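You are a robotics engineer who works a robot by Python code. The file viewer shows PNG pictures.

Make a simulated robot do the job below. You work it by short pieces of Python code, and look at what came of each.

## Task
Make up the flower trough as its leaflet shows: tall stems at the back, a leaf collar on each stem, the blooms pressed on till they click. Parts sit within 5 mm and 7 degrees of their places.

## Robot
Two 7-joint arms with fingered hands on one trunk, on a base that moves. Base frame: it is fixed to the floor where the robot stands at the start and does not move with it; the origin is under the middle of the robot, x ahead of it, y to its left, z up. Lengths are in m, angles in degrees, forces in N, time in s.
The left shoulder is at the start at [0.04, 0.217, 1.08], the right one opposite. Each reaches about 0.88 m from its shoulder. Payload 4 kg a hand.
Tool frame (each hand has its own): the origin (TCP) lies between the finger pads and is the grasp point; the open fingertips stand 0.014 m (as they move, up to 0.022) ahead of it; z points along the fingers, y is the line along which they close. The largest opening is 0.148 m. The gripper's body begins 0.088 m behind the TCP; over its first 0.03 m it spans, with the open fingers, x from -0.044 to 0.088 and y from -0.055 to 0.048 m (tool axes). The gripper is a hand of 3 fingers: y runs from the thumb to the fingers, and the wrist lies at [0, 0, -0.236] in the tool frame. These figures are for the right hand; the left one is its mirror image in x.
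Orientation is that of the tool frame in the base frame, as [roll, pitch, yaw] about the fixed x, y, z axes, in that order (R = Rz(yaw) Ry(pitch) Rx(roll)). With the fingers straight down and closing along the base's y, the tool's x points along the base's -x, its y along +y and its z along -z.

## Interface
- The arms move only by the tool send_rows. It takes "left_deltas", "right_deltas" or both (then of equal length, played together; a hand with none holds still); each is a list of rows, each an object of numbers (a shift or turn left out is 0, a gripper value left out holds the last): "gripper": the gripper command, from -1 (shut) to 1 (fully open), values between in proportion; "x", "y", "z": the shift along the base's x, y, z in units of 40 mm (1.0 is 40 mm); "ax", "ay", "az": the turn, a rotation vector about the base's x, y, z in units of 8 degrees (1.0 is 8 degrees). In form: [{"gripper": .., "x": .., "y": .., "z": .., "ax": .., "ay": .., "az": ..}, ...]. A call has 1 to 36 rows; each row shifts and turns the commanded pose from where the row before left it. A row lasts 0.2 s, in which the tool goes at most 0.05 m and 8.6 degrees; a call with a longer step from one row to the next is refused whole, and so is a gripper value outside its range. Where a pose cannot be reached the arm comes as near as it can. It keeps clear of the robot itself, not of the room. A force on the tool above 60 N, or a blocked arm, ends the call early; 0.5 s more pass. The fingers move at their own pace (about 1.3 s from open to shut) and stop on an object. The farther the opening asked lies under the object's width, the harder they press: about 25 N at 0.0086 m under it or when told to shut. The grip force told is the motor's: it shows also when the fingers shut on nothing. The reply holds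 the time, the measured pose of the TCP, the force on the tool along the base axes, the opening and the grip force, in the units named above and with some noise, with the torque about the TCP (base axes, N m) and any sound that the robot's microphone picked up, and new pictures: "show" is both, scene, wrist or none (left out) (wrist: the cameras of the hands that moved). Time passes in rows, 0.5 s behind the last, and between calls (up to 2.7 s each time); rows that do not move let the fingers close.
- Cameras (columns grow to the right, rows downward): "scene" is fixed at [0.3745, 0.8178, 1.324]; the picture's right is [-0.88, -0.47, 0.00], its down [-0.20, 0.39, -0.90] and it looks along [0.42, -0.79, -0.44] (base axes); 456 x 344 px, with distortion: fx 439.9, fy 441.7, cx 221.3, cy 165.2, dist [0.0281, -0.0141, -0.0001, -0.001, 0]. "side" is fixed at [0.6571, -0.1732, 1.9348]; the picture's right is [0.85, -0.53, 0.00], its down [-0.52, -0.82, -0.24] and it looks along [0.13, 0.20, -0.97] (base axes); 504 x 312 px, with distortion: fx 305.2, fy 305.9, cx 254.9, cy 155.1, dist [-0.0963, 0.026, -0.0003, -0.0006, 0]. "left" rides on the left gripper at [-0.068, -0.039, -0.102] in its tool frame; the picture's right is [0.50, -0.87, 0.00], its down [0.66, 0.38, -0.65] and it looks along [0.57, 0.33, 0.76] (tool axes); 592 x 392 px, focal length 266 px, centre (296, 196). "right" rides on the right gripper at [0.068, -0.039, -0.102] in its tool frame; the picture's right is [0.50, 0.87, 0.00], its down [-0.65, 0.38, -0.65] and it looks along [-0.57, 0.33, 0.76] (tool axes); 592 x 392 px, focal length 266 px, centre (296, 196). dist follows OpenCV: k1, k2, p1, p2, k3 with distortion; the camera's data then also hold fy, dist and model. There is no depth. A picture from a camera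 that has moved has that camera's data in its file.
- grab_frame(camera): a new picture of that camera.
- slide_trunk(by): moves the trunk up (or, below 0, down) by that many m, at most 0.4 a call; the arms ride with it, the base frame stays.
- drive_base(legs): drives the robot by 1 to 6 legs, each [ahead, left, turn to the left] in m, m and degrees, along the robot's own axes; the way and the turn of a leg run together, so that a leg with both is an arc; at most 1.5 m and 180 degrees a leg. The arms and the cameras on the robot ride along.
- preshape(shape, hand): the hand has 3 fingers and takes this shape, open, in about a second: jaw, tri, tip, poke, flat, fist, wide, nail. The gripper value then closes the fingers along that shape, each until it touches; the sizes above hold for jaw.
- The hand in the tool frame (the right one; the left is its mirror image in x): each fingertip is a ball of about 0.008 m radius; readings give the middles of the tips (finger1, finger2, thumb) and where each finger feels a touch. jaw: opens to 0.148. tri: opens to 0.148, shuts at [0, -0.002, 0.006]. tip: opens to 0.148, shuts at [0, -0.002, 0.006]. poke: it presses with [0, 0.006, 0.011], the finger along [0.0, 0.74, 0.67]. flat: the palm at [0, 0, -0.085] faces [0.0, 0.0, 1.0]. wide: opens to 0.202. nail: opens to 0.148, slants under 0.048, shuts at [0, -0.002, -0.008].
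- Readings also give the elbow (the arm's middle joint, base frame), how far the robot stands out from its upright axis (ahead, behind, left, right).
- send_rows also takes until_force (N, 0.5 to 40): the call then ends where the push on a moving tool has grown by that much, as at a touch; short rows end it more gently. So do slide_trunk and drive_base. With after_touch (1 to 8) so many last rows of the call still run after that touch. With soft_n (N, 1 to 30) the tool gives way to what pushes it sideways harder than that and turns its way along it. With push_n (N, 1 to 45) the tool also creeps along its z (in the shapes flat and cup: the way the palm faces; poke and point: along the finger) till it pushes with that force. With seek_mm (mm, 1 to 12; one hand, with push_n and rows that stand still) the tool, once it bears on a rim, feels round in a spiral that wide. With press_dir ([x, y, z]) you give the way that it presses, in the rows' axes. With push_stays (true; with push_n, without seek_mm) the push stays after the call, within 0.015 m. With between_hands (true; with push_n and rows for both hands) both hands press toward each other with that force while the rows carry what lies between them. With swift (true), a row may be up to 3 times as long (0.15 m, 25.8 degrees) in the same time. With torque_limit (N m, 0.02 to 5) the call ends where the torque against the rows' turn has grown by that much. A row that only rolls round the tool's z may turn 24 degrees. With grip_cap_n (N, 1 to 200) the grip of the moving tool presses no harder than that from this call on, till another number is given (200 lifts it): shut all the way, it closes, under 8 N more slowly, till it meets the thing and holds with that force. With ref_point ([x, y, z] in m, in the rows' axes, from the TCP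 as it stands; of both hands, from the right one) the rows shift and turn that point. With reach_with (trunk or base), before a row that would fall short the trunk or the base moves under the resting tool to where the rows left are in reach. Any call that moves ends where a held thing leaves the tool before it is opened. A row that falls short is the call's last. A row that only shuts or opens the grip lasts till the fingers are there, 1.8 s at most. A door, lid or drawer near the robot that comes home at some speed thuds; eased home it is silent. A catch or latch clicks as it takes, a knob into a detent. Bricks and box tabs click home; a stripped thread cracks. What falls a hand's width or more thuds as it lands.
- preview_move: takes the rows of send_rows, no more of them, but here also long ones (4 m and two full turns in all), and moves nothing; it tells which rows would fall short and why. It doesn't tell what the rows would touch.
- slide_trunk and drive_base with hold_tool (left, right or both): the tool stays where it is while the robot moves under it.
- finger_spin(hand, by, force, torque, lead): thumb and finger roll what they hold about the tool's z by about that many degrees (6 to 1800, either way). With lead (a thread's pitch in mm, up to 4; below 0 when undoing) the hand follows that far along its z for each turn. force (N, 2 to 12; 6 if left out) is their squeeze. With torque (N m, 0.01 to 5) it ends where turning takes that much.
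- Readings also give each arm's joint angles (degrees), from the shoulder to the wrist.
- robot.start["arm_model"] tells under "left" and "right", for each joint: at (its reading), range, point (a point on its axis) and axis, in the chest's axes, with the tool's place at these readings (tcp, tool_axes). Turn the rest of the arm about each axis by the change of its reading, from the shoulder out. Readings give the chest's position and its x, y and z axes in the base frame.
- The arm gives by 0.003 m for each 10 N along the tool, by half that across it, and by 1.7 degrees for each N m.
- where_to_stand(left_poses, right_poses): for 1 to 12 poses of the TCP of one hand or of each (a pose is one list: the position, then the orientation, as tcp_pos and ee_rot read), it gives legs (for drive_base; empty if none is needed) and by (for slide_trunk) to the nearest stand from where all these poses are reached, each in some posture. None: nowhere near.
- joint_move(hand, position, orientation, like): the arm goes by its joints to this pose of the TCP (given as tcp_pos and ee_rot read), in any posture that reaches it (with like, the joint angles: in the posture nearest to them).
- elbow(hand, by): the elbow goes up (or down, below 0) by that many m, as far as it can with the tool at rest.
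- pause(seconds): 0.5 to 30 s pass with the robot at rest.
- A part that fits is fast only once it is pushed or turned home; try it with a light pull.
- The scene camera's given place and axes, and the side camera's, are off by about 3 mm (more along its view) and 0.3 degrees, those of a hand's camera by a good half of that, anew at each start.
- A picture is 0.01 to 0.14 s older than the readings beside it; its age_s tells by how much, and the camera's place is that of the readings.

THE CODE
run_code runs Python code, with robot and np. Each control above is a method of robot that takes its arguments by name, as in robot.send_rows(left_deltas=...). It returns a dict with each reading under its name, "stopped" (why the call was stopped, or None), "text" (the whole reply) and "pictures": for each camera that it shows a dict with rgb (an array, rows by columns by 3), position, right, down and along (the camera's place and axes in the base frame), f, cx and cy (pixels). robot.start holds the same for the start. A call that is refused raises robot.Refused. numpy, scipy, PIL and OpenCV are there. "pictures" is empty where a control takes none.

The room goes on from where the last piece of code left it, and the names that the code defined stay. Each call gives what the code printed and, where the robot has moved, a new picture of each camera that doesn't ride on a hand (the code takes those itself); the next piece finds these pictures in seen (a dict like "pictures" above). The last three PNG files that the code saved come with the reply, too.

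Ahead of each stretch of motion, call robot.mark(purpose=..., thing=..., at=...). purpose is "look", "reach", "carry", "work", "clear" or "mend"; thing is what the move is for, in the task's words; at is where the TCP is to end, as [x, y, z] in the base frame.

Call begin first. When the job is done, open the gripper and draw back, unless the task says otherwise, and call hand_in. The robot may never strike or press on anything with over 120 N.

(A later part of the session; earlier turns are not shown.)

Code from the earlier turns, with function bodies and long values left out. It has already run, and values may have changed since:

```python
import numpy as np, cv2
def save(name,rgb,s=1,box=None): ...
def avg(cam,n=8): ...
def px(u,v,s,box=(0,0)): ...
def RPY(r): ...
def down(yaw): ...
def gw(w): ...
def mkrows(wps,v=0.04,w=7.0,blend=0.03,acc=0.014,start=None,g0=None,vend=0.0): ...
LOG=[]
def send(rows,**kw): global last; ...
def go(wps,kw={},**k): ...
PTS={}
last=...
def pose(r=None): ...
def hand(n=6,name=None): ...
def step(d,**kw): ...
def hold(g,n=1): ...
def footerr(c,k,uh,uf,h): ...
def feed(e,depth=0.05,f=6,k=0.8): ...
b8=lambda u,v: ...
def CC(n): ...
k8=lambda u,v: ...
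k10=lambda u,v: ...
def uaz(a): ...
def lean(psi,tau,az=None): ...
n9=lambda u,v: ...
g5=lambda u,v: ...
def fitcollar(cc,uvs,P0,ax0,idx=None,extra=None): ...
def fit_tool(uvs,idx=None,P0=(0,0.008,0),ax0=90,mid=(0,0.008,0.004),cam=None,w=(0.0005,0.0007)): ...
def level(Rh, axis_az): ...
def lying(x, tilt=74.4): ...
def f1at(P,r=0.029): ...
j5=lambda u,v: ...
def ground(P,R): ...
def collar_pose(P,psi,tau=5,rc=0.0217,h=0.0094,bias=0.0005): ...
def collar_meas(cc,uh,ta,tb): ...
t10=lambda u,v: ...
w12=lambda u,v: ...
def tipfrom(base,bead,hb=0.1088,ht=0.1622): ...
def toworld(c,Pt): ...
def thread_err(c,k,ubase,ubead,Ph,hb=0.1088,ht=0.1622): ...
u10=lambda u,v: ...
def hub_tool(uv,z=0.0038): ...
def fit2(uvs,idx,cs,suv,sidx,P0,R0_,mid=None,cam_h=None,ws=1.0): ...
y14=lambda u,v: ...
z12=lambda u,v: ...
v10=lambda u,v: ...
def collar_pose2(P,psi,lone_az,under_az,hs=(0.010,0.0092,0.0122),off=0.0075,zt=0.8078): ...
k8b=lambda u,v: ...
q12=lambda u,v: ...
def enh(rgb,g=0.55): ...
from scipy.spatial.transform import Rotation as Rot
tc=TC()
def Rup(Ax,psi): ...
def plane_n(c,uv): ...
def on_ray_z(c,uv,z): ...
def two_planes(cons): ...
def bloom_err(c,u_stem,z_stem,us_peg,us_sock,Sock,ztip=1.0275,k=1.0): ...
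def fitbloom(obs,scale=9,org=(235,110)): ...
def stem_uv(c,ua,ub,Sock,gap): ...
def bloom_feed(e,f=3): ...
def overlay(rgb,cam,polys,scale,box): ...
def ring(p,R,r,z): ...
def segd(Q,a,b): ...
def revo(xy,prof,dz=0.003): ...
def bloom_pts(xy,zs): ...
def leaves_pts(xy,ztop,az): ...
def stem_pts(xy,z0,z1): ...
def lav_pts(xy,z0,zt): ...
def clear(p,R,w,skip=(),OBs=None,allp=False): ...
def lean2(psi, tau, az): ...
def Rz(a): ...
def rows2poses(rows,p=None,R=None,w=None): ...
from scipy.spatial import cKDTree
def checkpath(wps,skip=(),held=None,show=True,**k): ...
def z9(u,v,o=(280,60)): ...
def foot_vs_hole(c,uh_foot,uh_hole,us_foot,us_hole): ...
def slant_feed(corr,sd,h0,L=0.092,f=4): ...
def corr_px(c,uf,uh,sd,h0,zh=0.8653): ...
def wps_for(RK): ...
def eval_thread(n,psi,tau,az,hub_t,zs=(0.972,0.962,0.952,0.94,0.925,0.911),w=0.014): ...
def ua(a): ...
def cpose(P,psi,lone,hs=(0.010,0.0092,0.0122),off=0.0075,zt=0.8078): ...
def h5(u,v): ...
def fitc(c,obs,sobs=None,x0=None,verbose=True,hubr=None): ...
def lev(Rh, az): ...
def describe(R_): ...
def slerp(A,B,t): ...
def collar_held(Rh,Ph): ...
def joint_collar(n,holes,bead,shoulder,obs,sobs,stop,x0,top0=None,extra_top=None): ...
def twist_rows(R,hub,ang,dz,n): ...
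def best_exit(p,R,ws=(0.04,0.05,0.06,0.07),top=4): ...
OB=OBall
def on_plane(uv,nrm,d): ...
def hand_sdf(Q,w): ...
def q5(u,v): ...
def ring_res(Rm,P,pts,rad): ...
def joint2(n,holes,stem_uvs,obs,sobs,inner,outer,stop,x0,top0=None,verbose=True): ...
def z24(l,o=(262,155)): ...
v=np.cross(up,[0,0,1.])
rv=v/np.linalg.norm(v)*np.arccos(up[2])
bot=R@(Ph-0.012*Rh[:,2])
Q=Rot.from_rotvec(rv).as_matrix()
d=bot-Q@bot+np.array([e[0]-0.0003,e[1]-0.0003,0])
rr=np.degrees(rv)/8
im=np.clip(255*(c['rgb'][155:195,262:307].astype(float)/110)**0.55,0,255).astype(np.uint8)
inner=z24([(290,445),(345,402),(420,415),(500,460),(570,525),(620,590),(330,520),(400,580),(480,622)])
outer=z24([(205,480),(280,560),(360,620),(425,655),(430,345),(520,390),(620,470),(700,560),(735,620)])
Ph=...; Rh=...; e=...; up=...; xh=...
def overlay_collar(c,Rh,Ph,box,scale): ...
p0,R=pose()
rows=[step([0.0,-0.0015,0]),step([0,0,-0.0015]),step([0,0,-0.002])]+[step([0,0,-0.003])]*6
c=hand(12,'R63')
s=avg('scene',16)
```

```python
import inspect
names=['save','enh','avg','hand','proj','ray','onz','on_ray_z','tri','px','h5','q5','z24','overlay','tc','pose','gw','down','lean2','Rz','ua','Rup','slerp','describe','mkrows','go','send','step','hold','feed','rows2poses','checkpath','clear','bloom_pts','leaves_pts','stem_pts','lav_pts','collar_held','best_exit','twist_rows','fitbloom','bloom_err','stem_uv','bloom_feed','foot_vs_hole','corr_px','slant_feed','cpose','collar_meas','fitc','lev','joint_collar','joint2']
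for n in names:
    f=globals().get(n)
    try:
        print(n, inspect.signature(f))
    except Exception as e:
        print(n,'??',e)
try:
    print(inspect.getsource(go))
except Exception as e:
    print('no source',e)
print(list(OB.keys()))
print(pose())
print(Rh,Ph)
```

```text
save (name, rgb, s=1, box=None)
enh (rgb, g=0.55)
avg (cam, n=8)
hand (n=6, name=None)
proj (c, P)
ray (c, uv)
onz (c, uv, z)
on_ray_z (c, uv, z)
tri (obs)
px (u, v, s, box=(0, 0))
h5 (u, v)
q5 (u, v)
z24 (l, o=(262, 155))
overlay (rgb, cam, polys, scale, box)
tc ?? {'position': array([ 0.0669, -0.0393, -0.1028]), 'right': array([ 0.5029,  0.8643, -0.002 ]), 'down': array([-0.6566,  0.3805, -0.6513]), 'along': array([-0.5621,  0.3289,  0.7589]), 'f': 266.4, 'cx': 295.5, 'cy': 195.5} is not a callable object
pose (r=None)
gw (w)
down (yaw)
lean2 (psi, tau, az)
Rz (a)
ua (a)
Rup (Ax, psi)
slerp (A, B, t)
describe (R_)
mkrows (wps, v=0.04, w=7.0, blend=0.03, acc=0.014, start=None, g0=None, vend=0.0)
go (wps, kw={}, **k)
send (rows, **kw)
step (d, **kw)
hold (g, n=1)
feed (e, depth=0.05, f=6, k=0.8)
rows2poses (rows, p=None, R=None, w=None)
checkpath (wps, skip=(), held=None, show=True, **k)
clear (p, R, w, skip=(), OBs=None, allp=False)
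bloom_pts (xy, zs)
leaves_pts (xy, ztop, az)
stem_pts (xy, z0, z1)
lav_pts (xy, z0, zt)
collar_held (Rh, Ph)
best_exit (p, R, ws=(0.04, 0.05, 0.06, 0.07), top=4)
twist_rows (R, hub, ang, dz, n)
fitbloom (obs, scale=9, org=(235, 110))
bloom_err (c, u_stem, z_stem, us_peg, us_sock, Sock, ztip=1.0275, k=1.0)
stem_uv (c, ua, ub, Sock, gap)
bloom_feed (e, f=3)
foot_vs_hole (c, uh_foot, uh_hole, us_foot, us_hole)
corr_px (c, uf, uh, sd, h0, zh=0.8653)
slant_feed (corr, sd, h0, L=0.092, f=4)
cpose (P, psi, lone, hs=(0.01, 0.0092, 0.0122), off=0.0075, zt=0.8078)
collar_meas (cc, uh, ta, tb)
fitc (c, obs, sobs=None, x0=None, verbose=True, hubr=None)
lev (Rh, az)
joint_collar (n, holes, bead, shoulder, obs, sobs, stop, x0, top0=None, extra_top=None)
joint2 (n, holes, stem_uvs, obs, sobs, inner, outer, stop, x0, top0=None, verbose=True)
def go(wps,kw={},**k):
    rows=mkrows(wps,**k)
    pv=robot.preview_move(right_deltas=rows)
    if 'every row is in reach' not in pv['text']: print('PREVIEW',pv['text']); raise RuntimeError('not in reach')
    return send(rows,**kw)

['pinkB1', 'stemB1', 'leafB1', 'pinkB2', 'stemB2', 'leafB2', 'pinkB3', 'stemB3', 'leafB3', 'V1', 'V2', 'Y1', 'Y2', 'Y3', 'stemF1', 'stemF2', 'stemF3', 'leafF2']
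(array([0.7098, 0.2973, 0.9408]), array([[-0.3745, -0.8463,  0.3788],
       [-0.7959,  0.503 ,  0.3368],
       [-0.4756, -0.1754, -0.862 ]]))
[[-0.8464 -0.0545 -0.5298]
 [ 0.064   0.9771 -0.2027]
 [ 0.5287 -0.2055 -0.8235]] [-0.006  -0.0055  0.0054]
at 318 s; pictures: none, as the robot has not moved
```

```python
p,R=pose(); hub=R@(Ph-0.006*Rh[:,2])
for ang in (15,25,30):
    rows=[step([0,0,-0.004])]+twist_rows(R,hub,ang,0.02,5)+[step([0,0,-0.002])]*2
    ps=rows2poses(rows)
    print(ang,[clear(a,b,c,skip=('stemF1',)) for a,b,c in ps][-4:])
    print(robot.preview_move(right_deltas=rows)['text'][:200])
print(last['right_width'],last.get('right_joints'), [k for k in last.keys()])
```

```text
15 [(22.8, 'leafF2', 'th'), (22.0, 'leafF2', 'th'), (21.1, 'leafF2', 'th'), (20.2, 'leafF2', 'th')]
every row is in reach
right fingertips at the last pose, as now bent (base frame): [[0.706, 0.291, 0.906], [0.708, 0.307, 0.913], [0.727, 0.294, 0.911]]
25 [(21.9, 'leafB1', 'th'), (15.7, 'leafB2', 'cam'), (15.9, 'leafB2', 'cam'), (16.2, 'leafB2', 'cam')]
every row is in reach
right fingertips at the last pose, as now bent (base frame): [[0.708, 0.289, 0.906], [0.707, 0.305, 0.913], [0.728, 0.296, 0.911]]
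30 [(17.8, 'leafB2', 'cam'), (5.1, 'leafB2', 'cam'), (5.4, 'leafB2', 'cam'), (5.8, 'leafB2', 'cam')]
every row is in reach
right fingertips at the last pose, as now bent (base frame): [[0.709, 0.288, 0.906], [0.707, 0.304, 0.913], [0.728, 0.296, 0.911]]
0.0139 None ['stopped', 'text', 't', 'left_tcp_pos', 'left_ee_rot', 'left_ft_force', 'left_moment', 'left_width', 'left_grip_force', 'left_shape', 'left_fingertips', 'left_joint angles', 'left_elbow', 'right_tcp_pos', 'right_ee_rot', 'right_ft_force', 'right_moment', 'right_width', 'right_grip_force', 'right_shape', 'right_fingertips', 'right_touch', 'right_joint angles', 'right_elbow', "right joints allow a turn about the tool's z of", 'trunk travel left (down, up)', 'robot x, y, heading', 'stands out', 'chest position', 'chest axes', 'pictures']
at 318 s; pictures: scene, side
```

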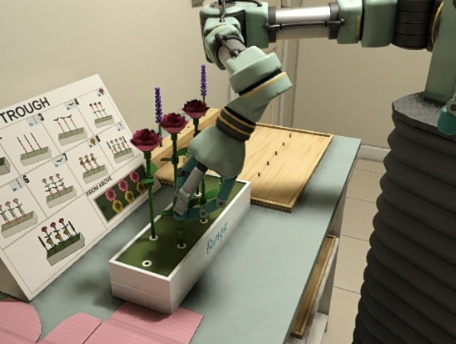

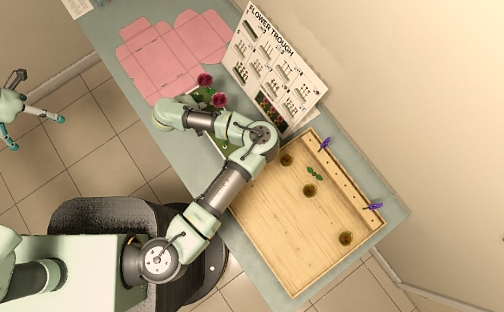

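```python
p,R=pose(); hub=R@(Ph-0.006*Rh[:,2])
rows=[step([0,0,-0.004])]+twist_rows(R,hub,25,0.02,5)+[step([0,0,-0.002])]*5
robot.mark(purpose='carry',thing='leaf collar on the left front stem',at=[float(p[0]),float(p[1]),0.9135])
r=send(rows,until_force=2)
p,R=pose(); print('hub top',p+R@Ph,'axis',np.degrees(np.arctan2(*(R@Rh[:,0])[1::-1])))
c=hand(6); save('h.png',enh(c['rgb'],0.7),2)
s=avg('scene',6); save('s.png',enh(s['rgb'],0.7),5,(110,130,270,300))
```

```text
t 320.2 | tcp_pos [0.7109, 0.2949, 0.9138] | ee_rot [-168.6, 28.4, -90.5] | ft_force [-0.3, 1.8, 1.5] | moment [0.02, -0.01, 0.0] | width 0.0139 | grip_force 5.2 | joint angles [80.9, 52.8, -95.0, 118.6, -152.4, 80.7, 114.7]
   >> stopped in row 10 (right hand): the force on the tool changed by as much as was asked; the commanded pose now lies on the row's line, as far along as the tool got ['right_touch: [[0.0054, 0.0011, -0.0025], [-0.0083, 0.0005, 0.0048], [-0.0016, -0.0109, 0.0062]]', "right joints allow a turn about the tool's z of: [80.0, -320.0]", "stopped in row 10 (right hand): the force on the tool changed by as much as was asked; the commanded pose now lies on the row's line, as far along as the tool got"]
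hub top [0.7174 0.3021 0.9129] axis 87.10049099307031
at 320 s; pictures: scene, side, h.png, s.png
```

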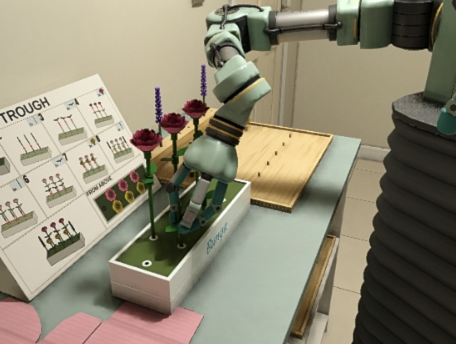

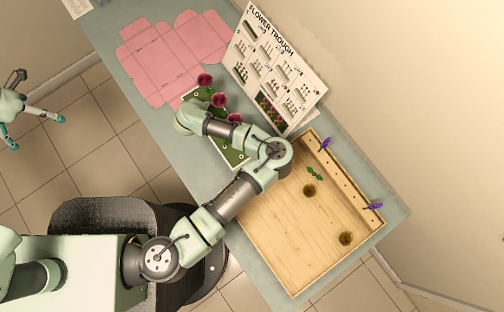

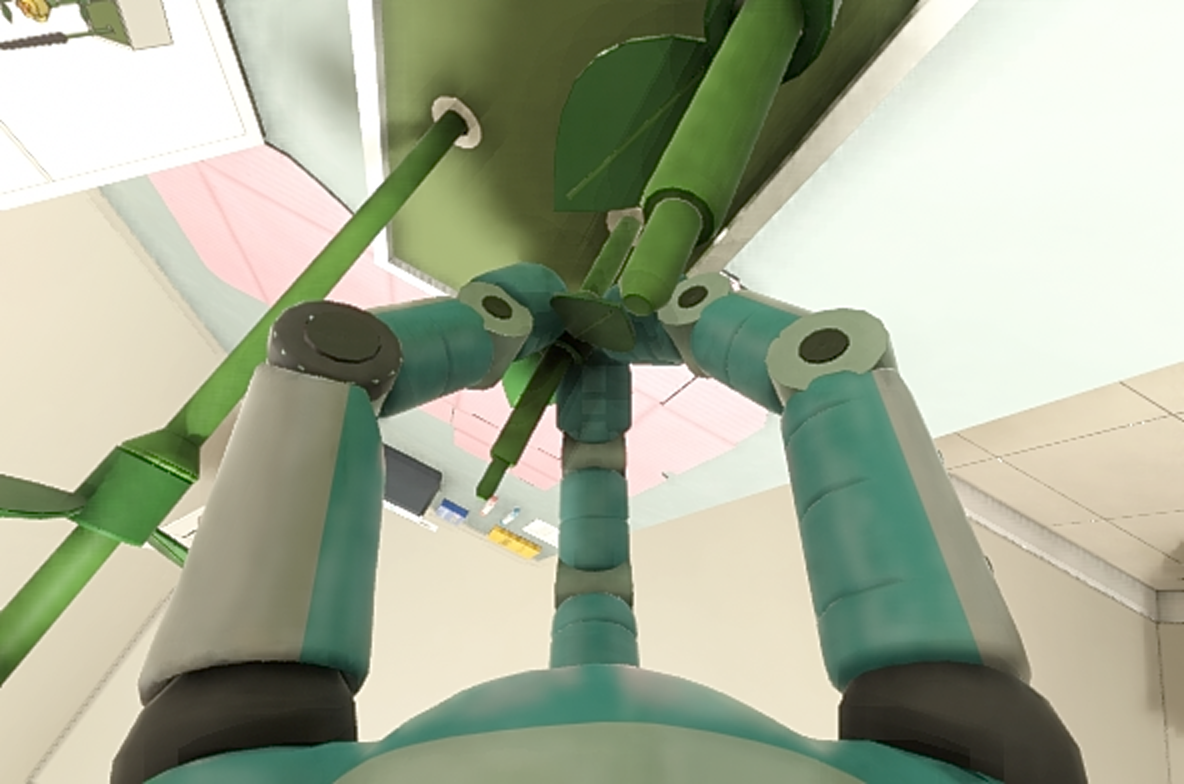

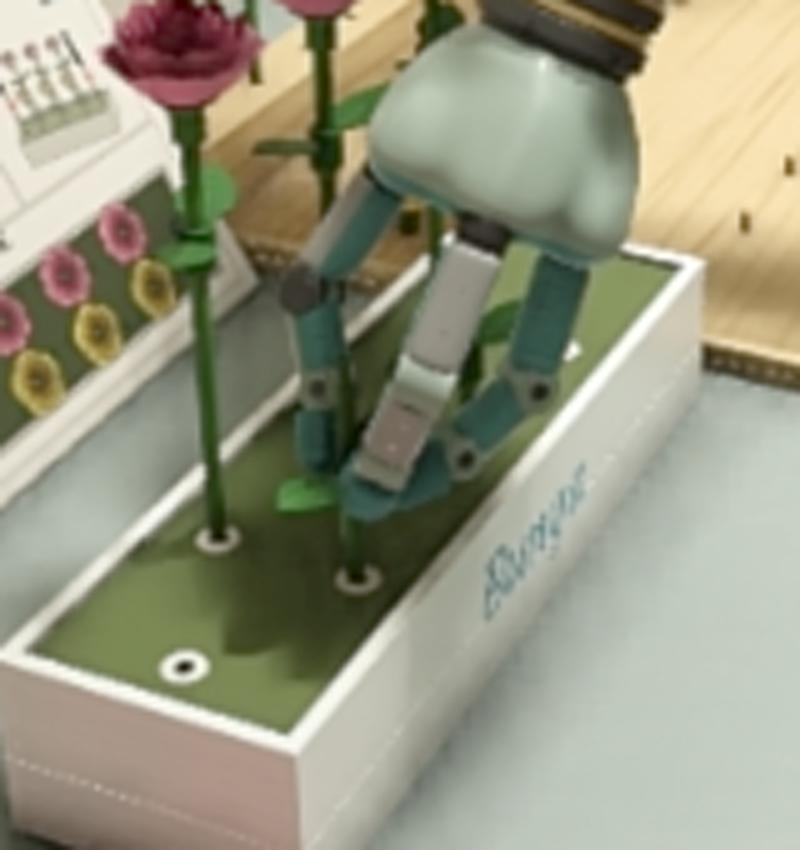

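```python
p,R=pose()
OB['leafF1']=leaves_pts(PTS['F1'][:2],0.9117,87)
print(describe(R))
for w in (0.03,0.04,0.05,0.058,0.066): print(w,clear(p,R,w,allp=True))
best_exit(p,R,ws=(0.04,0.05,0.058,0.066))
```

```text
{'lean': np.float64(30.4), 'az': 247, 'psi': 265}
0.03 [(-2.1, 'leafF1', 'f2'), (7.0, 'stemF1', 'th'), (17.2, 'leafB2', 'cam'), (17.6, 'stemB1', 'th')]
0.04 [(-0.6, 'leafF1', 'f2'), (11.8, 'stemF1', 'th'), (14.3, 'stemB1', 'th'), (17.2, 'leafB2', 'cam')]
0.05 [(1.9, 'leafF1', 'f2'), (11.3, 'stemB1', 'th'), (16.7, 'stemF1', 'th'), (16.9, 'leafB1', 'th')]
0.058 [(4.2, 'leafF1', 'f2'), (9.0, 'stemB1', 'th'), (15.5, 'leafB1', 'th'), (17.2, 'leafB2', 'cam')]
0.066 [(7.1, 'leafF1', 'f2'), (7.4, 'stemB1', 'th'), (14.3, 'leafB1', 'th'), (17.2, 'leafB2', 'cam')]
[((-0.6, 'leafF1', 'f2'), 0.04, 270, 0.02, 0.025, (-0.6, 'leafF1', 'f2')), ((-0.6, 'leafF1', 'f2'), 0.04, 270, 0.02, 0.012, (-0.6, 'leafF1', 'f2'))]
[((1.9, 'leafF1', 'f2'), 0.05, 270, 0.02, 0.025, (1.9, 'leafF1', 'f2')), ((1.9, 'leafF1', 'f2'), 0.05, 270, 0.02, 0.012, (1.9, 'leafF1', 'f2'))]
[((4.2, 'leafF1', 'f2'), 0.058, 270, 0.02, 0.012, (4.2, 'leafF1', 'f2')), ((4.2, 'leafF1', 'f2'), 0.058, 270, 0.014, 0.016, (4.2, 'leafF1', 'f2'))]
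[((7.1, 'leafF1', 'f2'), 0.066, 270, 0.014, 0.008, (7.1, 'leafF1', 'f2')), ((7.1, 'leafF1', 'f2'), 0.066, 250, 0.02, 0.025, (7.1, 'leafF1', 'f2'))]
at 320 s; pictures: none, as the robot has not moved
```

```python
n_=ua(3.6); t_=ua(93.6); H6=np.array([0.959,-0.123,0])
F0=np.array([0.9955,-0.123,0])
rk=[F0+t_*t+[0,0,z] for t in np.arange(-0.12,0.12,0.002) for z in np.arange(0.809,0.8495,0.002)]+[F0+t_*t+n_*d+[0,0,0.849] for t in np.arange(-0.12,0.12,0.002) for d in np.arange(0.002,0.04,0.003)]
OB['rack']=np.array(rk)
OB['pin1']=np.array([[0.899,-0.096,z] for z in np.arange(0.808,0.826,0.002)])
print('Y2 z',OB['Y2'][:,2].min(),OB['Y2'][:,2].max(), 'V1',OB['V1'][:,2].max())
res=[]
for dn in (-0.016,-0.019,-0.022,-0.026):
    for dt in (0.012,0.018,0.024,0.03,0.036):
        Hn=H6+n_*dn+t_*dt
        pg,Rg=cpose(Hn,107.6,197.6)
        print(dn,dt,clear(pg,Rg,0.043,allp=True)[:3])
for psi in (93.6,100,107.6):
    print(psi,clear(np.array([0.959,-0.123,0.8198+0.0075+0.006]),down(psi),0.004,allp=True))
```

```text
Y2 z 0.8078 0.8538 V1 1.008
-0.016 0.012 [(1.7, 'rack', 'f2'), (6.5, 'Y2', 'th'), (18.3, 'pin1', 'th')]
-0.016 0.018 [(1.7, 'rack', 'f2'), (12.4, 'Y2', 'th'), (12.6, 'pin1', 'th')]
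-0.016 0.024 [(1.7, 'rack', 'f2'), (7.1, 'pin1', 'th'), (15.8, 'V1', 'palm')]
-0.016 0.03 [(1.7, 'rack', 'f2'), (2.2, 'pin1', 'th'), (14.0, 'V1', 'palm')]
-0.016 0.036 [(-1.4, 'pin1', 'th'), (1.7, 'rack', 'f2'), (12.7, 'V1', 'palm')]
-0.019 0.012 [(4.6, 'rack', 'f2'), (6.4, 'Y2', 'th'), (17.8, 'pin1', 'th')]
-0.019 0.018 [(4.6, 'rack', 'f2'), (12.0, 'pin1', 'th'), (12.4, 'Y2', 'th')]
-0.019 0.024 [(4.6, 'rack', 'f2'), (6.4, 'pin1', 'th'), (18.4, 'Y2', 'th')]
-0.019 0.03 [(1.2, 'pin1', 'th'), (4.6, 'rack', 'f2'), (16.9, 'V1', 'palm')]
-0.019 0.036 [(-2.7, 'pin1', 'th'), (4.6, 'rack', 'f2'), (15.7, 'V1', 'palm')]
-0.022 0.012 [(6.4, 'Y2', 'th'), (7.6, 'rack', 'f2'), (17.1, 'pin1', 'th')]
-0.022 0.018 [(7.6, 'rack', 'f2'), (11.2, 'pin1', 'th'), (12.4, 'Y2', 'th')]
-0.022 0.024 [(5.5, 'pin1', 'th'), (7.6, 'rack', 'f2'), (18.4, 'Y2', 'th')]
-0.022 0.03 [(-0.1, 'pin1', 'th'), (7.6, 'rack', 'f2'), (19.8, 'V1', 'palm')]
-0.022 0.036 [(-4.5, 'pin1', 'th'), (7.6, 'rack', 'f2'), (18.6, 'V1', 'palm')]
-0.026 0.012 [(6.9, 'Y2', 'th'), (11.5, 'rack', 'f2'), (16.3, 'pin1', 'th')]
-0.026 0.018 [(10.4, 'pin1', 'th'), (11.5, 'rack', 'f2'), (12.8, 'Y2', 'th')]
-0.026 0.024 [(4.5, 'pin1', 'th'), (11.5, 'rack', 'f2'), (18.7, 'Y2', 'th')]
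-0.026 0.03 [(-1.3, 'pin1', 'th'), (11.5, 'rack', 'f2'), (19.7, 'Y1', 'f1')]
-0.026 0.036 [(-6.8, 'pin1', 'th'), (11.5, 'rack', 'f2'), (18.1, 'Y1', 'f1')]
93.6 [(10.4, 'rack', 'f1'), (12.1, 'Y2', 'th'), (22.4, 'V1', 'palm'), (37.6, 'pin1', 'th')]
100 [(7.4, 'rack', 'f2'), (9.6, 'Y2', 'th'), (22.4, 'V1', 'palm'), (39.6, 'pin1', 'th')]
107.6 [(4.1, 'rack', 'f2'), (7.0, 'Y2', 'th'), (22.4, 'V1', 'palm'), (42.4, 'pin1', 'th')]
at 320 s; pictures: none, as the robot has not moved
```

```python
p,R=pose()
p1=p+ua(255)*0.018+[0,0,0.013]; p2=p1+[-0.014,0.0,0.062]
wps=[(p+[0,0,0.0005],None,gw(0.062),0.004),(p1,None,gw(0.062),0.012),(p2,lean2(258,22,235),gw(0.06),0.03)]
rows=hold(gw(0.062),1)+mkrows(wps,blend=0.012,g0=gw(0.062))
ps=rows2poses(rows)
for a,b,c in ps: print(np.round(a,3),clear(a,b,c,allp=True)[:2])
print(robot.preview_move(right_deltas=rows)['text'][:200])
```

```text
[0.711 0.295 0.914] [(5.6, 'leafF1', 'f2'), (8.1, 'stemB1', 'th')]
[0.709 0.289 0.919] [(8.6, 'leafF1', 'f2'), (14.2, 'stemB1', 'th')]
[0.707 0.281 0.926] [(12.6, 'leafB2', 'th'), (13.8, 'leafF1', 'th')]
[0.704 0.278 0.939] [(10.9, 'leafB2', 'th'), (17.9, 'leafB1', 'th')]
[0.698 0.278 0.963] [(16.9, 'leafB1', 'th'), (18.1, 'pinkB2', 'th')]
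[0.694 0.278 0.982] [(13.4, 'pinkB2', 'th'), (21.8, 'leafB1', 'th')]
[0.692 0.278 0.989] [(12.0, 'pinkB2', 'th'), (24.5, 'pinkB1', 'th')]
every row is in reach
right fingertips at the last pose, as now bent (base frame): [[0.688, 0.272, 0.983], [0.69, 0.289, 0.987], [0.709, 0.275, 0.986]]
at 320 s; pictures: scene, side
```

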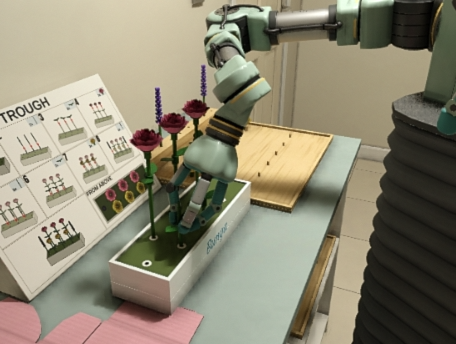

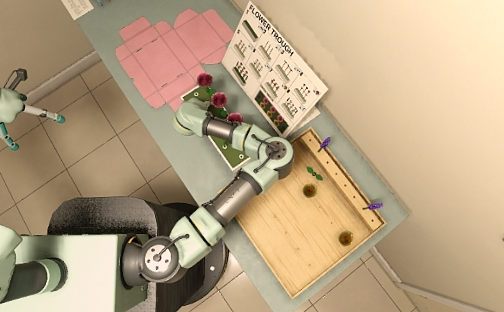

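```python
p2=p1+[-0.02,0.0,0.062]
wps=[(p+[0,0,0.0005],None,gw(0.062),0.004),(p1,None,gw(0.062),0.012),(p2,lean2(256,22,235),gw(0.058),0.03)]
rows=hold(gw(0.062),1)+mkrows(wps,blend=0.012,g0=gw(0.062))
robot.mark(purpose='clear',thing='leaf collar on the left front stem',at=p2.tolist())
r=send(rows,grip_cap_n=15)
c=hand(6); save('h.png',enh(c['rgb'],0.7),2)
s=avg('scene',6); save('s.png',enh(s['rgb'],0.7),5,(110,130,270,300))
p,R=pose()
wps=[(np.array([0.685,0.19,0.997]),lean2(228,10,210),gw(0.03)),(np.array([0.695,0.085,0.995]),down(195),gw(0.01)),(np.array([0.785,-0.045,0.97]),down(150),gw(0.004)),(np.array([0.935,-0.118,0.895]),down(100),gw(0.004)),(np.array([0.957,-0.123,0.853]),down(95),gw(0.004),0.02)]
res=checkpath(wps,blend=0.05)
```

```text
t 323.3 | tcp_pos [0.6868, 0.2777, 0.9893] | ee_rot [-171.6, 20.5, -102.6] | ft_force [-0.4, -0.5, -0.3] | moment [-0.02, 0.0, -0.02] | width 0.0571 | grip_force 0.2 | joint angles [92.2, 48.5, -92.2, 120.9, -142.4, 101.5, 116.2]
   >> None ["right joints allow a turn about the tool's z of: [80.0, -320.0]"]
28 rows; worst: [([0.686, 0.262, 0.991], (10.6, 'pinkB2', 'th'), 999), ([0.686, 0.244, 0.992], (12.4, 'pinkB2', 'th'), 999), ([0.687, 0.273, 0.99], (13.7, 'pinkB2', 'th'), 999)]
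right hand would fall short: row 25, 26, 27 (row 25: joint 3, 7 at its end (1 is at the shoulder); short by 0.011 m and 2.0 degrees; another posture of the arm reaches the last pose; with reach_with the robot looks for a place from which the rows are in reach)
right fingertips at the last pose, as n
at 323 s; pictures: scene, side, h.png, s.png
```

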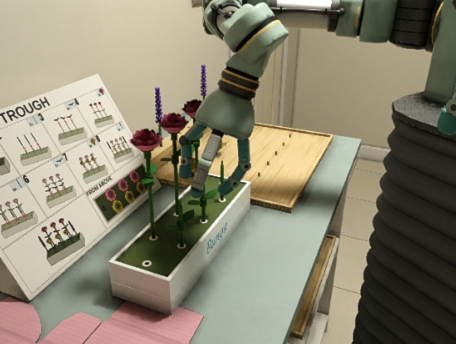

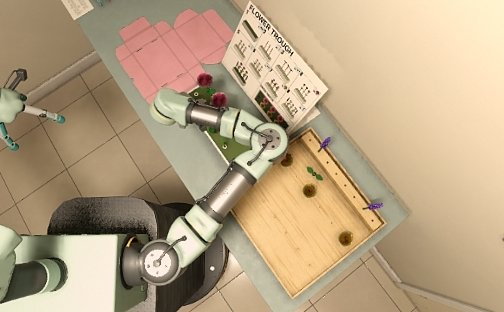

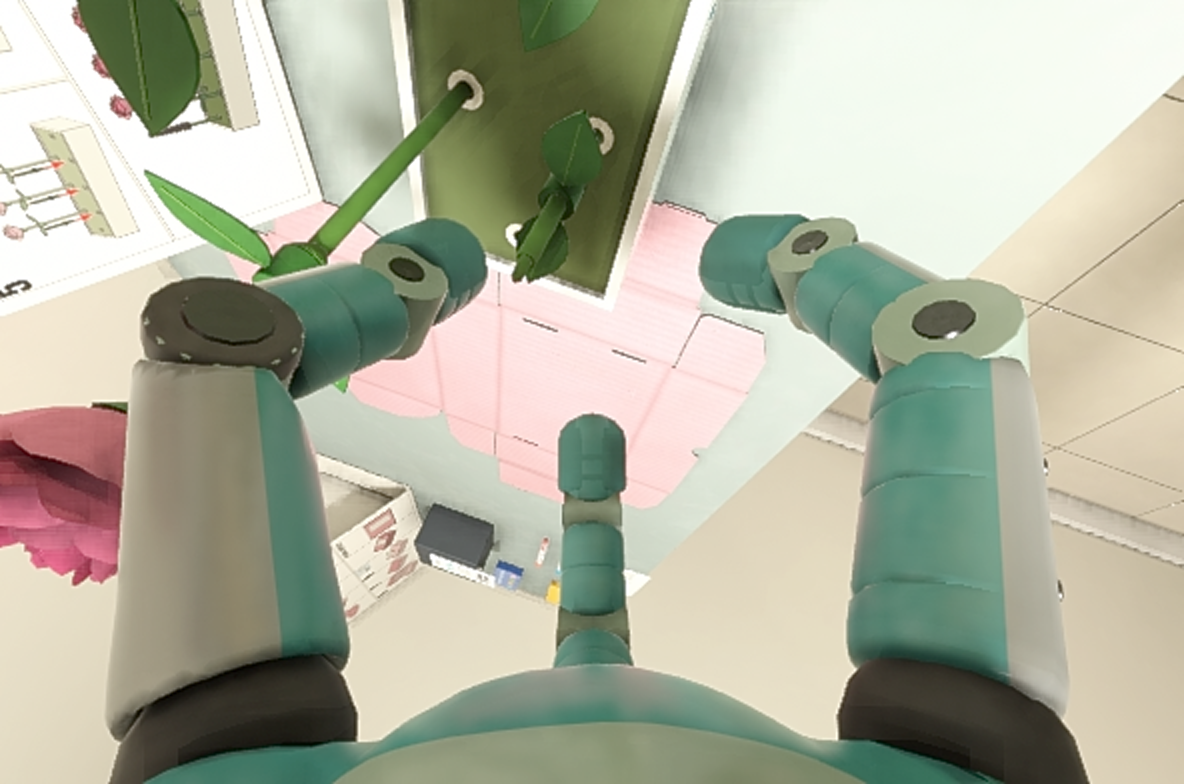

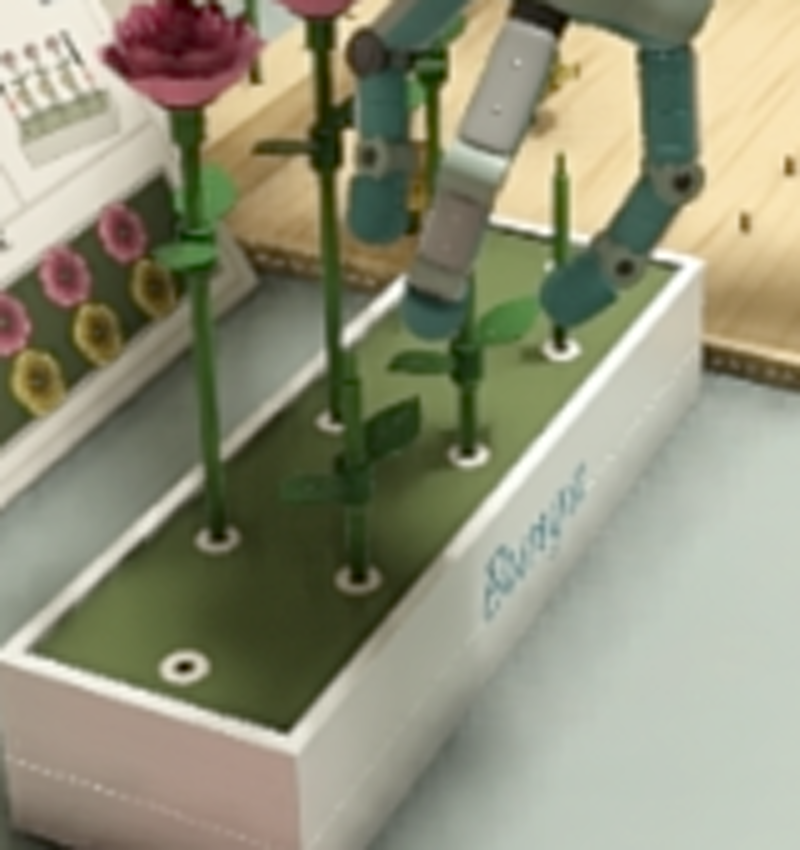

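```python
prev=None
for r_ in LOG:
    q=np.array(r_['right_tcp_pos'])
    if q[0]>0.85 and q[2]<0.83 and r_['t']>60:
        d=describe(RPY(r_['right_ee_rot']))
        if prev is None or abs(r_['t']-prev)>8: print(r_['t'],q,d,r_['right_joint angles'])
        prev=r_['t']
for j in robot.start['arm_model']['right']: print(j if isinstance(j,str) else j)
am=robot.start['arm_model']['right']; print(am)
```

```text
at
range
point
axis
slides
tcp
tool_axes
{'at': [113.99, 39.51, -78.67, 107.49, -116.64, 139.24, 110.9], 'range': [[-66.0, 170.0], [-23.0, 147.0], [-147.0, 147.0], [2.0, 144.0], [-164.0, 164.0], [-164.0, 164.0], [-172.0, 172.0]], 'point': [[0.0354, -0.1464, 0.001], [0.0354, -0.2165, 0.001], [0.1125, -0.2862, 0.0357], [0.307, -0.4261, 0.1297], [0.3542, -0.3564, 0.1712], [0.4022, -0.184, 0.2316], [0.4026, -0.184, 0.1766]], 'axis': [[0.0, -1.0, 0.0], [0.4104, 0.0, -0.9119], [0.7036, -0.6362, 0.3166], [-0.5164, -0.1516, 0.8428], [0.2541, 0.9128, 0.3199], [-0.3054, 0.809, -0.5023], [0.0073, 0.0002, -1.0]], 'slides': [False, False, False, False, False, False, False], 'tcp': [0.4039, -0.184, -0.0041], 'tool_axes': [[-1.0, -0.0003, -0.0073], [-0.0003, 1.0, 0.0002], [0.0073, 0.0002, -1.0]]}
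at 323 s; pictures: none, as the robot has not moved
```

```python
print(len(LOG))
prev=None
for r_ in LOG:
    q=np.array(r_['right_tcp_pos'])
    if q[0]>0.8 and q[2]<0.86:
        d=describe(RPY(r_['right_ee_rot']))
        if prev is None or abs(r_['t']-prev)>8: print(r_['t'],q,{k:float(v) for k,v in d.items()},r_['right_joint angles'])
        prev=r_['t']
```

```text
119
69.3 [ 0.8202 -0.0383  0.8497] {'lean': 10.1, 'az': 181.0, 'psi': 211.0} [60.1, 92.3, -85.6, 124.4, -138.7, 82.3, 134.6]
157.5 [ 0.8976 -0.0962  0.8456] {'lean': 0.2, 'az': 214.0, 'psi': 214.0} [77.9, 95.6, -101.0, 99.9, -115.5, 78.8, 98.9]
177.8 [ 0.9048 -0.2343  0.8426] {'lean': 0.2, 'az': 7.0, 'psi': 214.0} [112.6, 115.1, -121.5, 94.3, -129.2, 95.8, 70.0]
196.4 [ 0.9134 -0.3045  0.8475] {'lean': 0.5, 'az': 292.0, 'psi': 213.0} [115.3, 121.2, -117.0, 86.3, -133.5, 101.5, 54.2]
at 323 s; pictures: none, as the robot has not moved
```

```python
for r_ in LOG:
    q=np.array(r_['right_tcp_pos'])
    if q[2]<0.86 and r_['t']>75 and q[0]<0.89:
        d=describe(RPY(r_['right_ee_rot']))
        print(r_['t'],q,[float(v) for v in d.values()],r_['right_width'],r_['right_joint angles'][2::2],r_.get('right_touch'))
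```

```text
76.4 [ 0.8144 -0.1373  0.8276] [10.2, 217.0, 248.0] 0.0254 [-97.9, -129.6, 96.1] [[0.0092, 0.0067, 0.0092], [-0.0109, 0.0103, 0.0112], [0.0045, -0.0159, 0.0092]]
78.3 [ 0.8142 -0.1355  0.826 ] [4.1, 216.0, 248.0] 0.0458 [-93.7, -122.7, 88.5] None
79.5 [ 0.8102 -0.1342  0.824 ] [4.0, 213.0, 245.0] 0.039 [-94.1, -123.3, 91.6] [[0.0185, 0.0125, 0.0142], None, None]
81.0 [ 0.8102 -0.1337  0.8241] [4.0, 213.0, 245.0] 0.0239 [-94.1, -123.5, 91.8] [[0.0056, 0.0078, 0.0043], [-0.006, 0.0084, 0.004], None]
81.7 [ 0.8108 -0.1342  0.8228] [4.0, 213.0, 245.0] 0.0215 [-93.9, -123.3, 91.6] [[0.0063, 0.0061, 0.0034], [-0.0068, 0.0061, 0.0046], None]
83.0 [ 0.8112 -0.1349  0.8413] [4.0, 213.0, 245.0] 0.0195 [-90.8, -121.7, 89.2] None
87.6 [ 0.8319 -0.1258  0.838 ] [4.8, 200.0, 230.0] 0.0405 [-90.7, -122.5, 103.1] [[0.0246, 0.0142, 0.015], None, None]
89.4 [ 0.8185 -0.1335  0.8461] [4.8, 200.0, 230.0] 0.0405 [-90.6, -123.3, 104.4] None
94.0 [ 0.8377 -0.1127  0.8382] [5.0, 215.0, 243.0] 0.0403 [-87.8, -120.3, 89.9] [[0.0246, 0.014, 0.0136], None, None]
96.1 [ 0.829  -0.1171  0.8253] [5.2, 212.0, 245.0] 0.0407 [-89.9, -122.5, 91.7] [[0.0239, 0.0146, 0.015], None, None]
97.9 [ 0.8288 -0.1216  0.8257] [4.6, 213.0, 245.0] 0.0098 [-89.8, -121.6, 90.7] [[0.0125, 0.008, 0.0052], None, None]
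98.6 [ 0.8288 -0.1215  0.8256] [4.6, 213.0, 245.0] 0.0039 [-89.8, -121.6, 90.7] [[0.0119, 0.0083, 0.0056], None, None]
99.3 [ 0.8288 -0.1215  0.8256] [4.6, 213.0, 245.0] 0.0023 [-89.8, -121.6, 90.7] [[0.0115, 0.0078, 0.0042], None, None]
113.4 [ 0.6945 -0.0391  0.8427] [4.4, 266.0, 297.0] 0.0423 [-85.4, -139.7, 65.9] None
116.2 [ 0.6984 -0.0382  0.8244] [4.4, 265.0, 297.0] 0.0421 [-87.0, -141.5, 67.3] [[0.0247, 0.0145, 0.0142], None, None]
118.8 [ 0.6994 -0.0357  0.8265] [4.4, 266.0, 297.0] 0.0111 [-86.7, -141.2, 67.0] [[0.007, 0.0047, 0.0048], [-0.0062, 0.0046, 0.0051], [-0.0002, -0.006, 0.0028]]
135.9 [ 0.7742 -0.0476  0.841 ] [4.7, 111.0, 214.0] 0.0426 [-94.1, -132.8, 129.7] None
138.0 [ 0.7767 -0.0488  0.825 ] [4.6, 112.0, 215.0] 0.0418 [-95.3, -133.3, 130.2] [None, [-0.0218, 0.0188, 0.0153], None]
140.3 [ 0.7746 -0.0497  0.8235] [4.7, 112.0, 215.0] 0.013 [-95.4, -133.4, 130.3] [[0.0104, 0.0046, 0.0048], [-0.003, 0.0007, 0.0048], None]
278.8 [ 0.7719 -0.2855  0.8429] [4.6, 237.0, 219.0] 0.0424 [-114.6, -130.1, 70.3] None
280.8 [ 0.7729 -0.2859  0.825 ] [4.6, 237.0, 219.0] 0.0421 [-118.6, -131.6, 70.9] [[0.0279, 0.012, 0.0151], None, None]
282.9 [ 0.7729 -0.2859  0.8248] [4.6, 238.0, 219.0] 0.0103 [-118.6, -131.7, 70.9] [[0.0013, 0.0007, 0.0054], [-0.0097, 0.0033, 0.0052], [-0.0026, -0.007, 0.0051]]
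299.8 [ 0.7988 -0.2054  0.8421] [4.8, 184.0, 171.0] 0.0427 [-118.7, -135.5, 140.9] None
301.5 [ 0.7937 -0.2032  0.8245] [4.7, 184.0, 171.0] 0.0434 [-122.8, -137.2, 143.4] None
303.5 [ 0.7933 -0.2059  0.8261] [4.8, 184.0, 171.0] 0.015 [-122.6, -137.0, 143.1] [[0.0078, 0.0017, -0.0025], [-0.0058, 0.0016, 0.005], [-0.0014, -0.0099, 0.0041]]
at 323 s; pictures: none, as the robot has not moved
```

```python
for ax in (107.6,95,80,65,50):
    res=[]
    for dn in np.arange(-0.05,-0.004,0.004):
        for dt in np.arange(-0.012,0.05,0.004):
            Hn=H6+n_*dn+t_*dt
            pg,Rg=cpose(Hn,ax+180,ax+270)
            cl=min(clear(pg,Rg,0.043),clear(pg+[0,0,0.018],Rg,0.043))
            Lp=leaves_pts(Hn[:2],0.8198,ax)
            d=min(cKDTree(OB[k]).query(Lp)[0].min() for k in ('pin1','Y2'))*1000
            res.append((min(cl[0],round(d,1)),round(dn*1000),round(dt*1000),cl,round(d)))
    res.sort(reverse=True); print(ax,res[:3])
for psi in (200,213.6,225,235,245,315,325,333.6):
    print(psi,clear(np.array([0.959,-0.123,0.8198+0.0075+0.006]),down(psi),0.004,allp=True)[:3])
```

```text
107.6 [(-0.3, -50, 48, (-0.3, 'Y2', 'f1'), 4), (-1.9, -46, 48, (-1.9, 'Y1', 'f2'), 8), (-3.7, -14, 36, (-3.7, 'rack', 'th'), 36)]
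95 [(-1.6, -50, 36, (-1.6, 'Y1', 'f2'), 2), (-3.1, -50, 32, (-3.1, 'Y2', 'f1'), 2), (-4.3, -46, 36, (-4.3, 'Y1', 'f2'), 6)]
80 [(np.float64(1.1), -50, 16, (1.4, 'Y2', 'f1'), 1), (0.2, -50, 20, (0.2, 'Y1', 'f2'), 1), (-0.7, -46, 20, (-0.7, 'Y1', 'f2'), 1)]
65 [(3.6, -18, 28, (3.6, 'Y1', 'f2'), 13), (3.0, -18, 24, (3.0, 'Y2', 'f1'), 10), (2.9, -22, 24, (2.9, 'Y1', 'f2'), 8)]
50 [(7.2, -14, 20, (7.2, 'pin1', 'f1'), 10), (np.float64(6.5), -14, 16, (8.8, 'Y2', 'f1'), 6), (5.9, -18, 20, (5.9, 'pin1', 'f1'), 8)]
200 [(4.3, 'rack', 'f2'), (18.5, 'Y2', 'f1'), (22.4, 'V1', 'palm')]
213.6 [(10.4, 'rack', 'f2'), (12.1, 'Y2', 'f1'), (22.4, 'V1', 'palm')]
225 [(5.2, 'rack', 'th'), (7.8, 'Y2', 'f1'), (22.4, 'V1', 'palm')]
235 [(1.5, 'rack', 'th'), (5.3, 'Y2', 'f1'), (22.4, 'V1', 'palm')]
245 [(-1.4, 'rack', 'th'), (4.1, 'Y2', 'f1'), (22.4, 'V1', 'palm')]
315 [(2.4, 'rack', 'th'), (21.1, 'Y2', 'f2'), (22.4, 'V1', 'palm')]
325 [(6.4, 'rack', 'th'), (16.1, 'Y2', 'f2'), (22.4, 'V1', 'palm')]
333.6 [(10.4, 'rack', 'th'), (12.1, 'Y2', 'f2'), (22.4, 'V1', 'palm')]
at 323 s; pictures: none, as the robot has not moved
```

```python
RhN=Rz(120)@Rh; PhN=Rz(120)@Ph
def longrow(p1,R1,p0=None,R0=None):
    if p0 is None: p0,R0=pose()
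    a=np.degrees(Rot.from_matrix(R1@R0.T).as_rotvec())/8
    return dict(step(p1-p0),ax=a[0],ay=a[1],az=a[2])
for name,(Rx,Px) in (('N',(RhN,PhN)),('T',(Rh,Ph))):
  for az in ((100,113,125,135,145,160) if name=='N' else (60,75,90,100,113)):
    for flip in (0,180):
        R_=lev(Rx,az+flip); d=describe(R_)
        if not 150<d['psi']<330: continue
        out=[]
        for z in (0.975,0.94,0.9117):
            p_=np.r_[PTS['F3'][:2],z]-R_@Px
            out.append(clear(p_,R_,0.014,skip=('stemF3',)))
        out.append(clear(p_,R_,0.055,skip=('stemF3',)))
        tx=robot.preview_move(right_deltas=[longrow(p_,R_)])['text'].split('\n')[0][:110]
        print(name,az,[float(v) for v in d.values()],out,tx)
```

```text
N 100 [34.6, 79.0, 216.0] [(-26.9, 'pinkB2', 'palm'), (-27.0, 'pinkB2', 'palm'), (-28.0, 'pinkB2', 'palm'), (-28.0, 'pinkB2', 'palm')] every row is in reach
N 113 [34.6, 92.0, 229.0] [(-19.1, 'pinkB2', 'palm'), (-13.3, 'pinkB2', 'palm'), (-15.1, 'leafB2', 'palm'), (-15.1, 'leafB2', 'palm')] every row is in reach
N 125 [34.6, 104.0, 241.0] [(-7.0, 'pinkB2', 'palm'), (-7.3, 'leafB3', 'th'), (-8.6, 'leafF2', 'f2'), (-9.6, 'stemF2', 'f2')] every row is in reach
N 135 [34.6, 114.0, 251.0] [(3.7, 'pinkB3', 'th'), (-5.1, 'leafB3', 'th'), (-8.7, 'leafF2', 'f2'), (-8.2, 'leafF2', 'f2')] every row is in reach
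N 145 [34.6, 124.0, 261.0] [(5.8, 'leafB3', 'th'), (-1.0, 'leafB3', 'th'), (-6.0, 'leafF2', 'f2'), (-0.6, 'leafF2', 'f2')] every row is in reach
N 160 [34.6, 139.0, 276.0] [(8.4, 'leafB3', 'th'), (7.6, 'leafB3', 'th'), (7.6, 'leafF2', 'f2'), (9.5, 'leafB3', 'th')] every row is in reach
T 60 [34.6, 219.0, 238.0] [(30.8, 'leafB3', 'th'), (31.1, 'leafF2', 'f2'), (15.6, 'leafF2', 'f2'), (3.5, 'leafF2', 'f2')] right hand would fall short: row 1 (row 1: joint 3, 4, 5 at its end (1 is at the shoulder); short by 0.038 m a
T 75 [34.6, 234.0, 253.0] [(24.3, 'leafB3', 'th'), (24.4, 'leafB3', 'th'), (20.2, 'leafF2', 'f2'), (7.8, 'leafF2', 'f2')] right hand would fall short: row 1 (row 1: joint 4, 5 at its end (1 is at the shoulder); short by 0.041 m and 
T 90 [34.6, 249.0, 268.0] [(17.6, 'pinkB3', 'th'), (13.1, 'leafB3', 'th'), (24.7, 'stemB3', 'th'), (10.2, 'stemB3', 'th')] every row is in reach
T 100 [34.6, 259.0, 278.0] [(11.6, 'pinkB3', 'th'), (6.4, 'leafB3', 'th'), (19.5, 'leafB3', 'th'), (3.6, 'stemB3', 'th')] every row is in reach
T 113 [34.6, 272.0, 291.0] [(3.7, 'pinkB3', 'th'), (0.5, 'leafB3', 'th'), (10.9, 'leafB3', 'th'), (-2.7, 'stemB3', 'th')] every row is in reach
at 323 s; pictures: scene, side
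```

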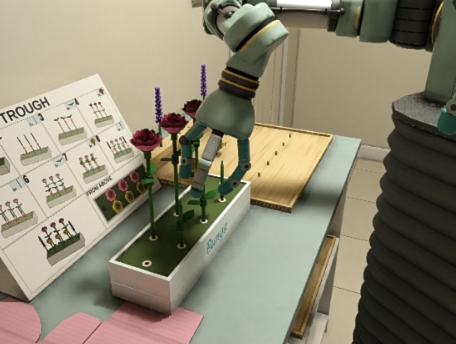

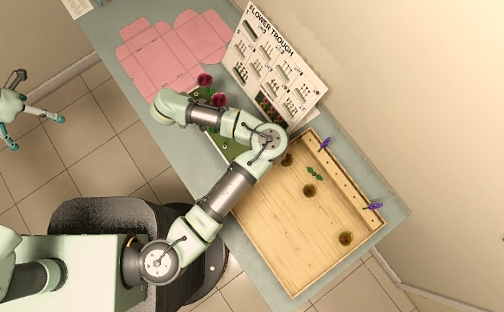

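```python
wps=[(np.array([0.678,0.19,0.995]),lean2(256,6,200),gw(0.03)),(np.array([0.685,0.08,0.99]),down(262),gw(0.01)),(np.array([0.80,-0.055,0.955]),down(288),gw(0.004)),(np.array([0.945,-0.121,0.89]),down(326),gw(0.004)),(np.array([0.958,-0.123,0.853]),down(331),gw(0.004),0.02)]
res=checkpath(wps,blend=0.05)
pp=np.array([0.959,-0.123,0.833])
for u in np.linspace(0,1,7):
    q=pp+(n_*-0.014+t_*0.019)*min(1,u*1.25); print(round(u,2),clear(q,down(331-57*u),0.004,allp=True)[:2])
```

```text
20 rows; worst: [([0.684, 0.251, 0.991], (9.9, 'pinkB2', 'th'), 999), ([0.681, 0.22, 0.993], (11.3, 'pinkB2', 'th'), 999), ([0.686, 0.27, 0.99], (13.1, 'pinkB2', 'th'), 999)]
every row is in reach
right fingertips at the last pose, as now bent (base frame): [[0.978, -0.155, 0.847], [0.922, -0.124, 0.847], [0.976, -0.091, 0.847]]
0.0 [(9.1, 'rack', 'th'), (13.2, 'Y2', 'f2')]
0.17 [(7.5, 'rack', 'th'), (19.8, 'Y2', 'f2')]
0.33 [(6.6, 'rack', 'th'), (21.4, 'V1', 'palm')]
0.5 [(6.4, 'rack', 'th'), (17.3, 'Y2', 'f1')]
0.67 [(6.8, 'rack', 'th'), (12.1, 'Y2', 'f1')]
0.83 [(7.6, 'rack', 'th'), (8.7, 'Y2', 'f1')]
1.0 [(6.9, 'Y2', 'f1'), (7.1, 'rack', 'th')]
at 323 s; pictures: scene, side
```

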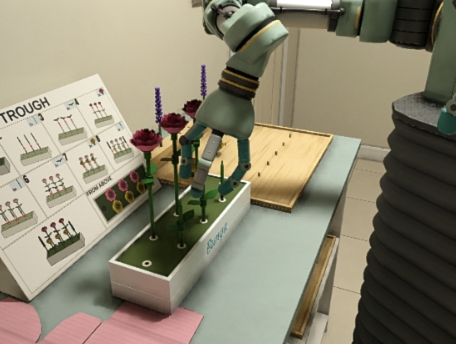

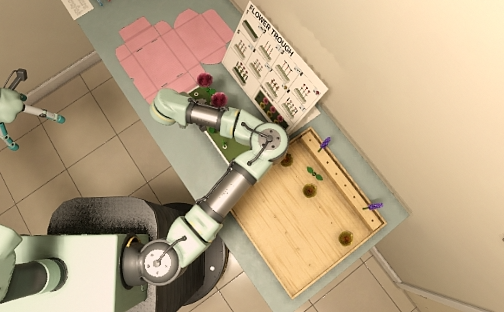

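```python
wps[0]=(np.array([0.672,0.2,0.994]),lean2(256,8,200),gw(0.03))
robot.mark(purpose='reach',thing='last leaf collar',at=[0.958,-0.123,0.853])
r=go(wps,blend=0.05)
print(last['right_fingertips'])
c=hand(8,'c6a'); save('h.png',enh(c['rgb'],0.7),2); save('h5.png',enh(c['rgb'],0.7),5,(200,40,400,220))
s=avg('scene',6); save('s.png',enh(s['rgb'],0.7),5,(110,90,290,300))
```

```text
t 327.9 | tcp_pos [0.9589, -0.1249, 0.8527] | ee_rot [179.9, 0.3, -28.7] | ft_force [0.3, -0.1, -0.6] | moment [0.03, -0.04, -0.02] | width 0.0051 | grip_force 0.2 | joint angles [85.9, 93.5, -107.2, 83.6, -110.3, 81.5, -35.1]
   >> None ["right joints allow a turn about the tool's z of: [200.0, -130.0]"]
[[0.009, 0.0052, 0.0065], [-0.0087, 0.0046, 0.0052], [0.0002, -0.0097, 0.0068]]
at 328 s; pictures: scene, side, h.png, h5.png, s.png
```

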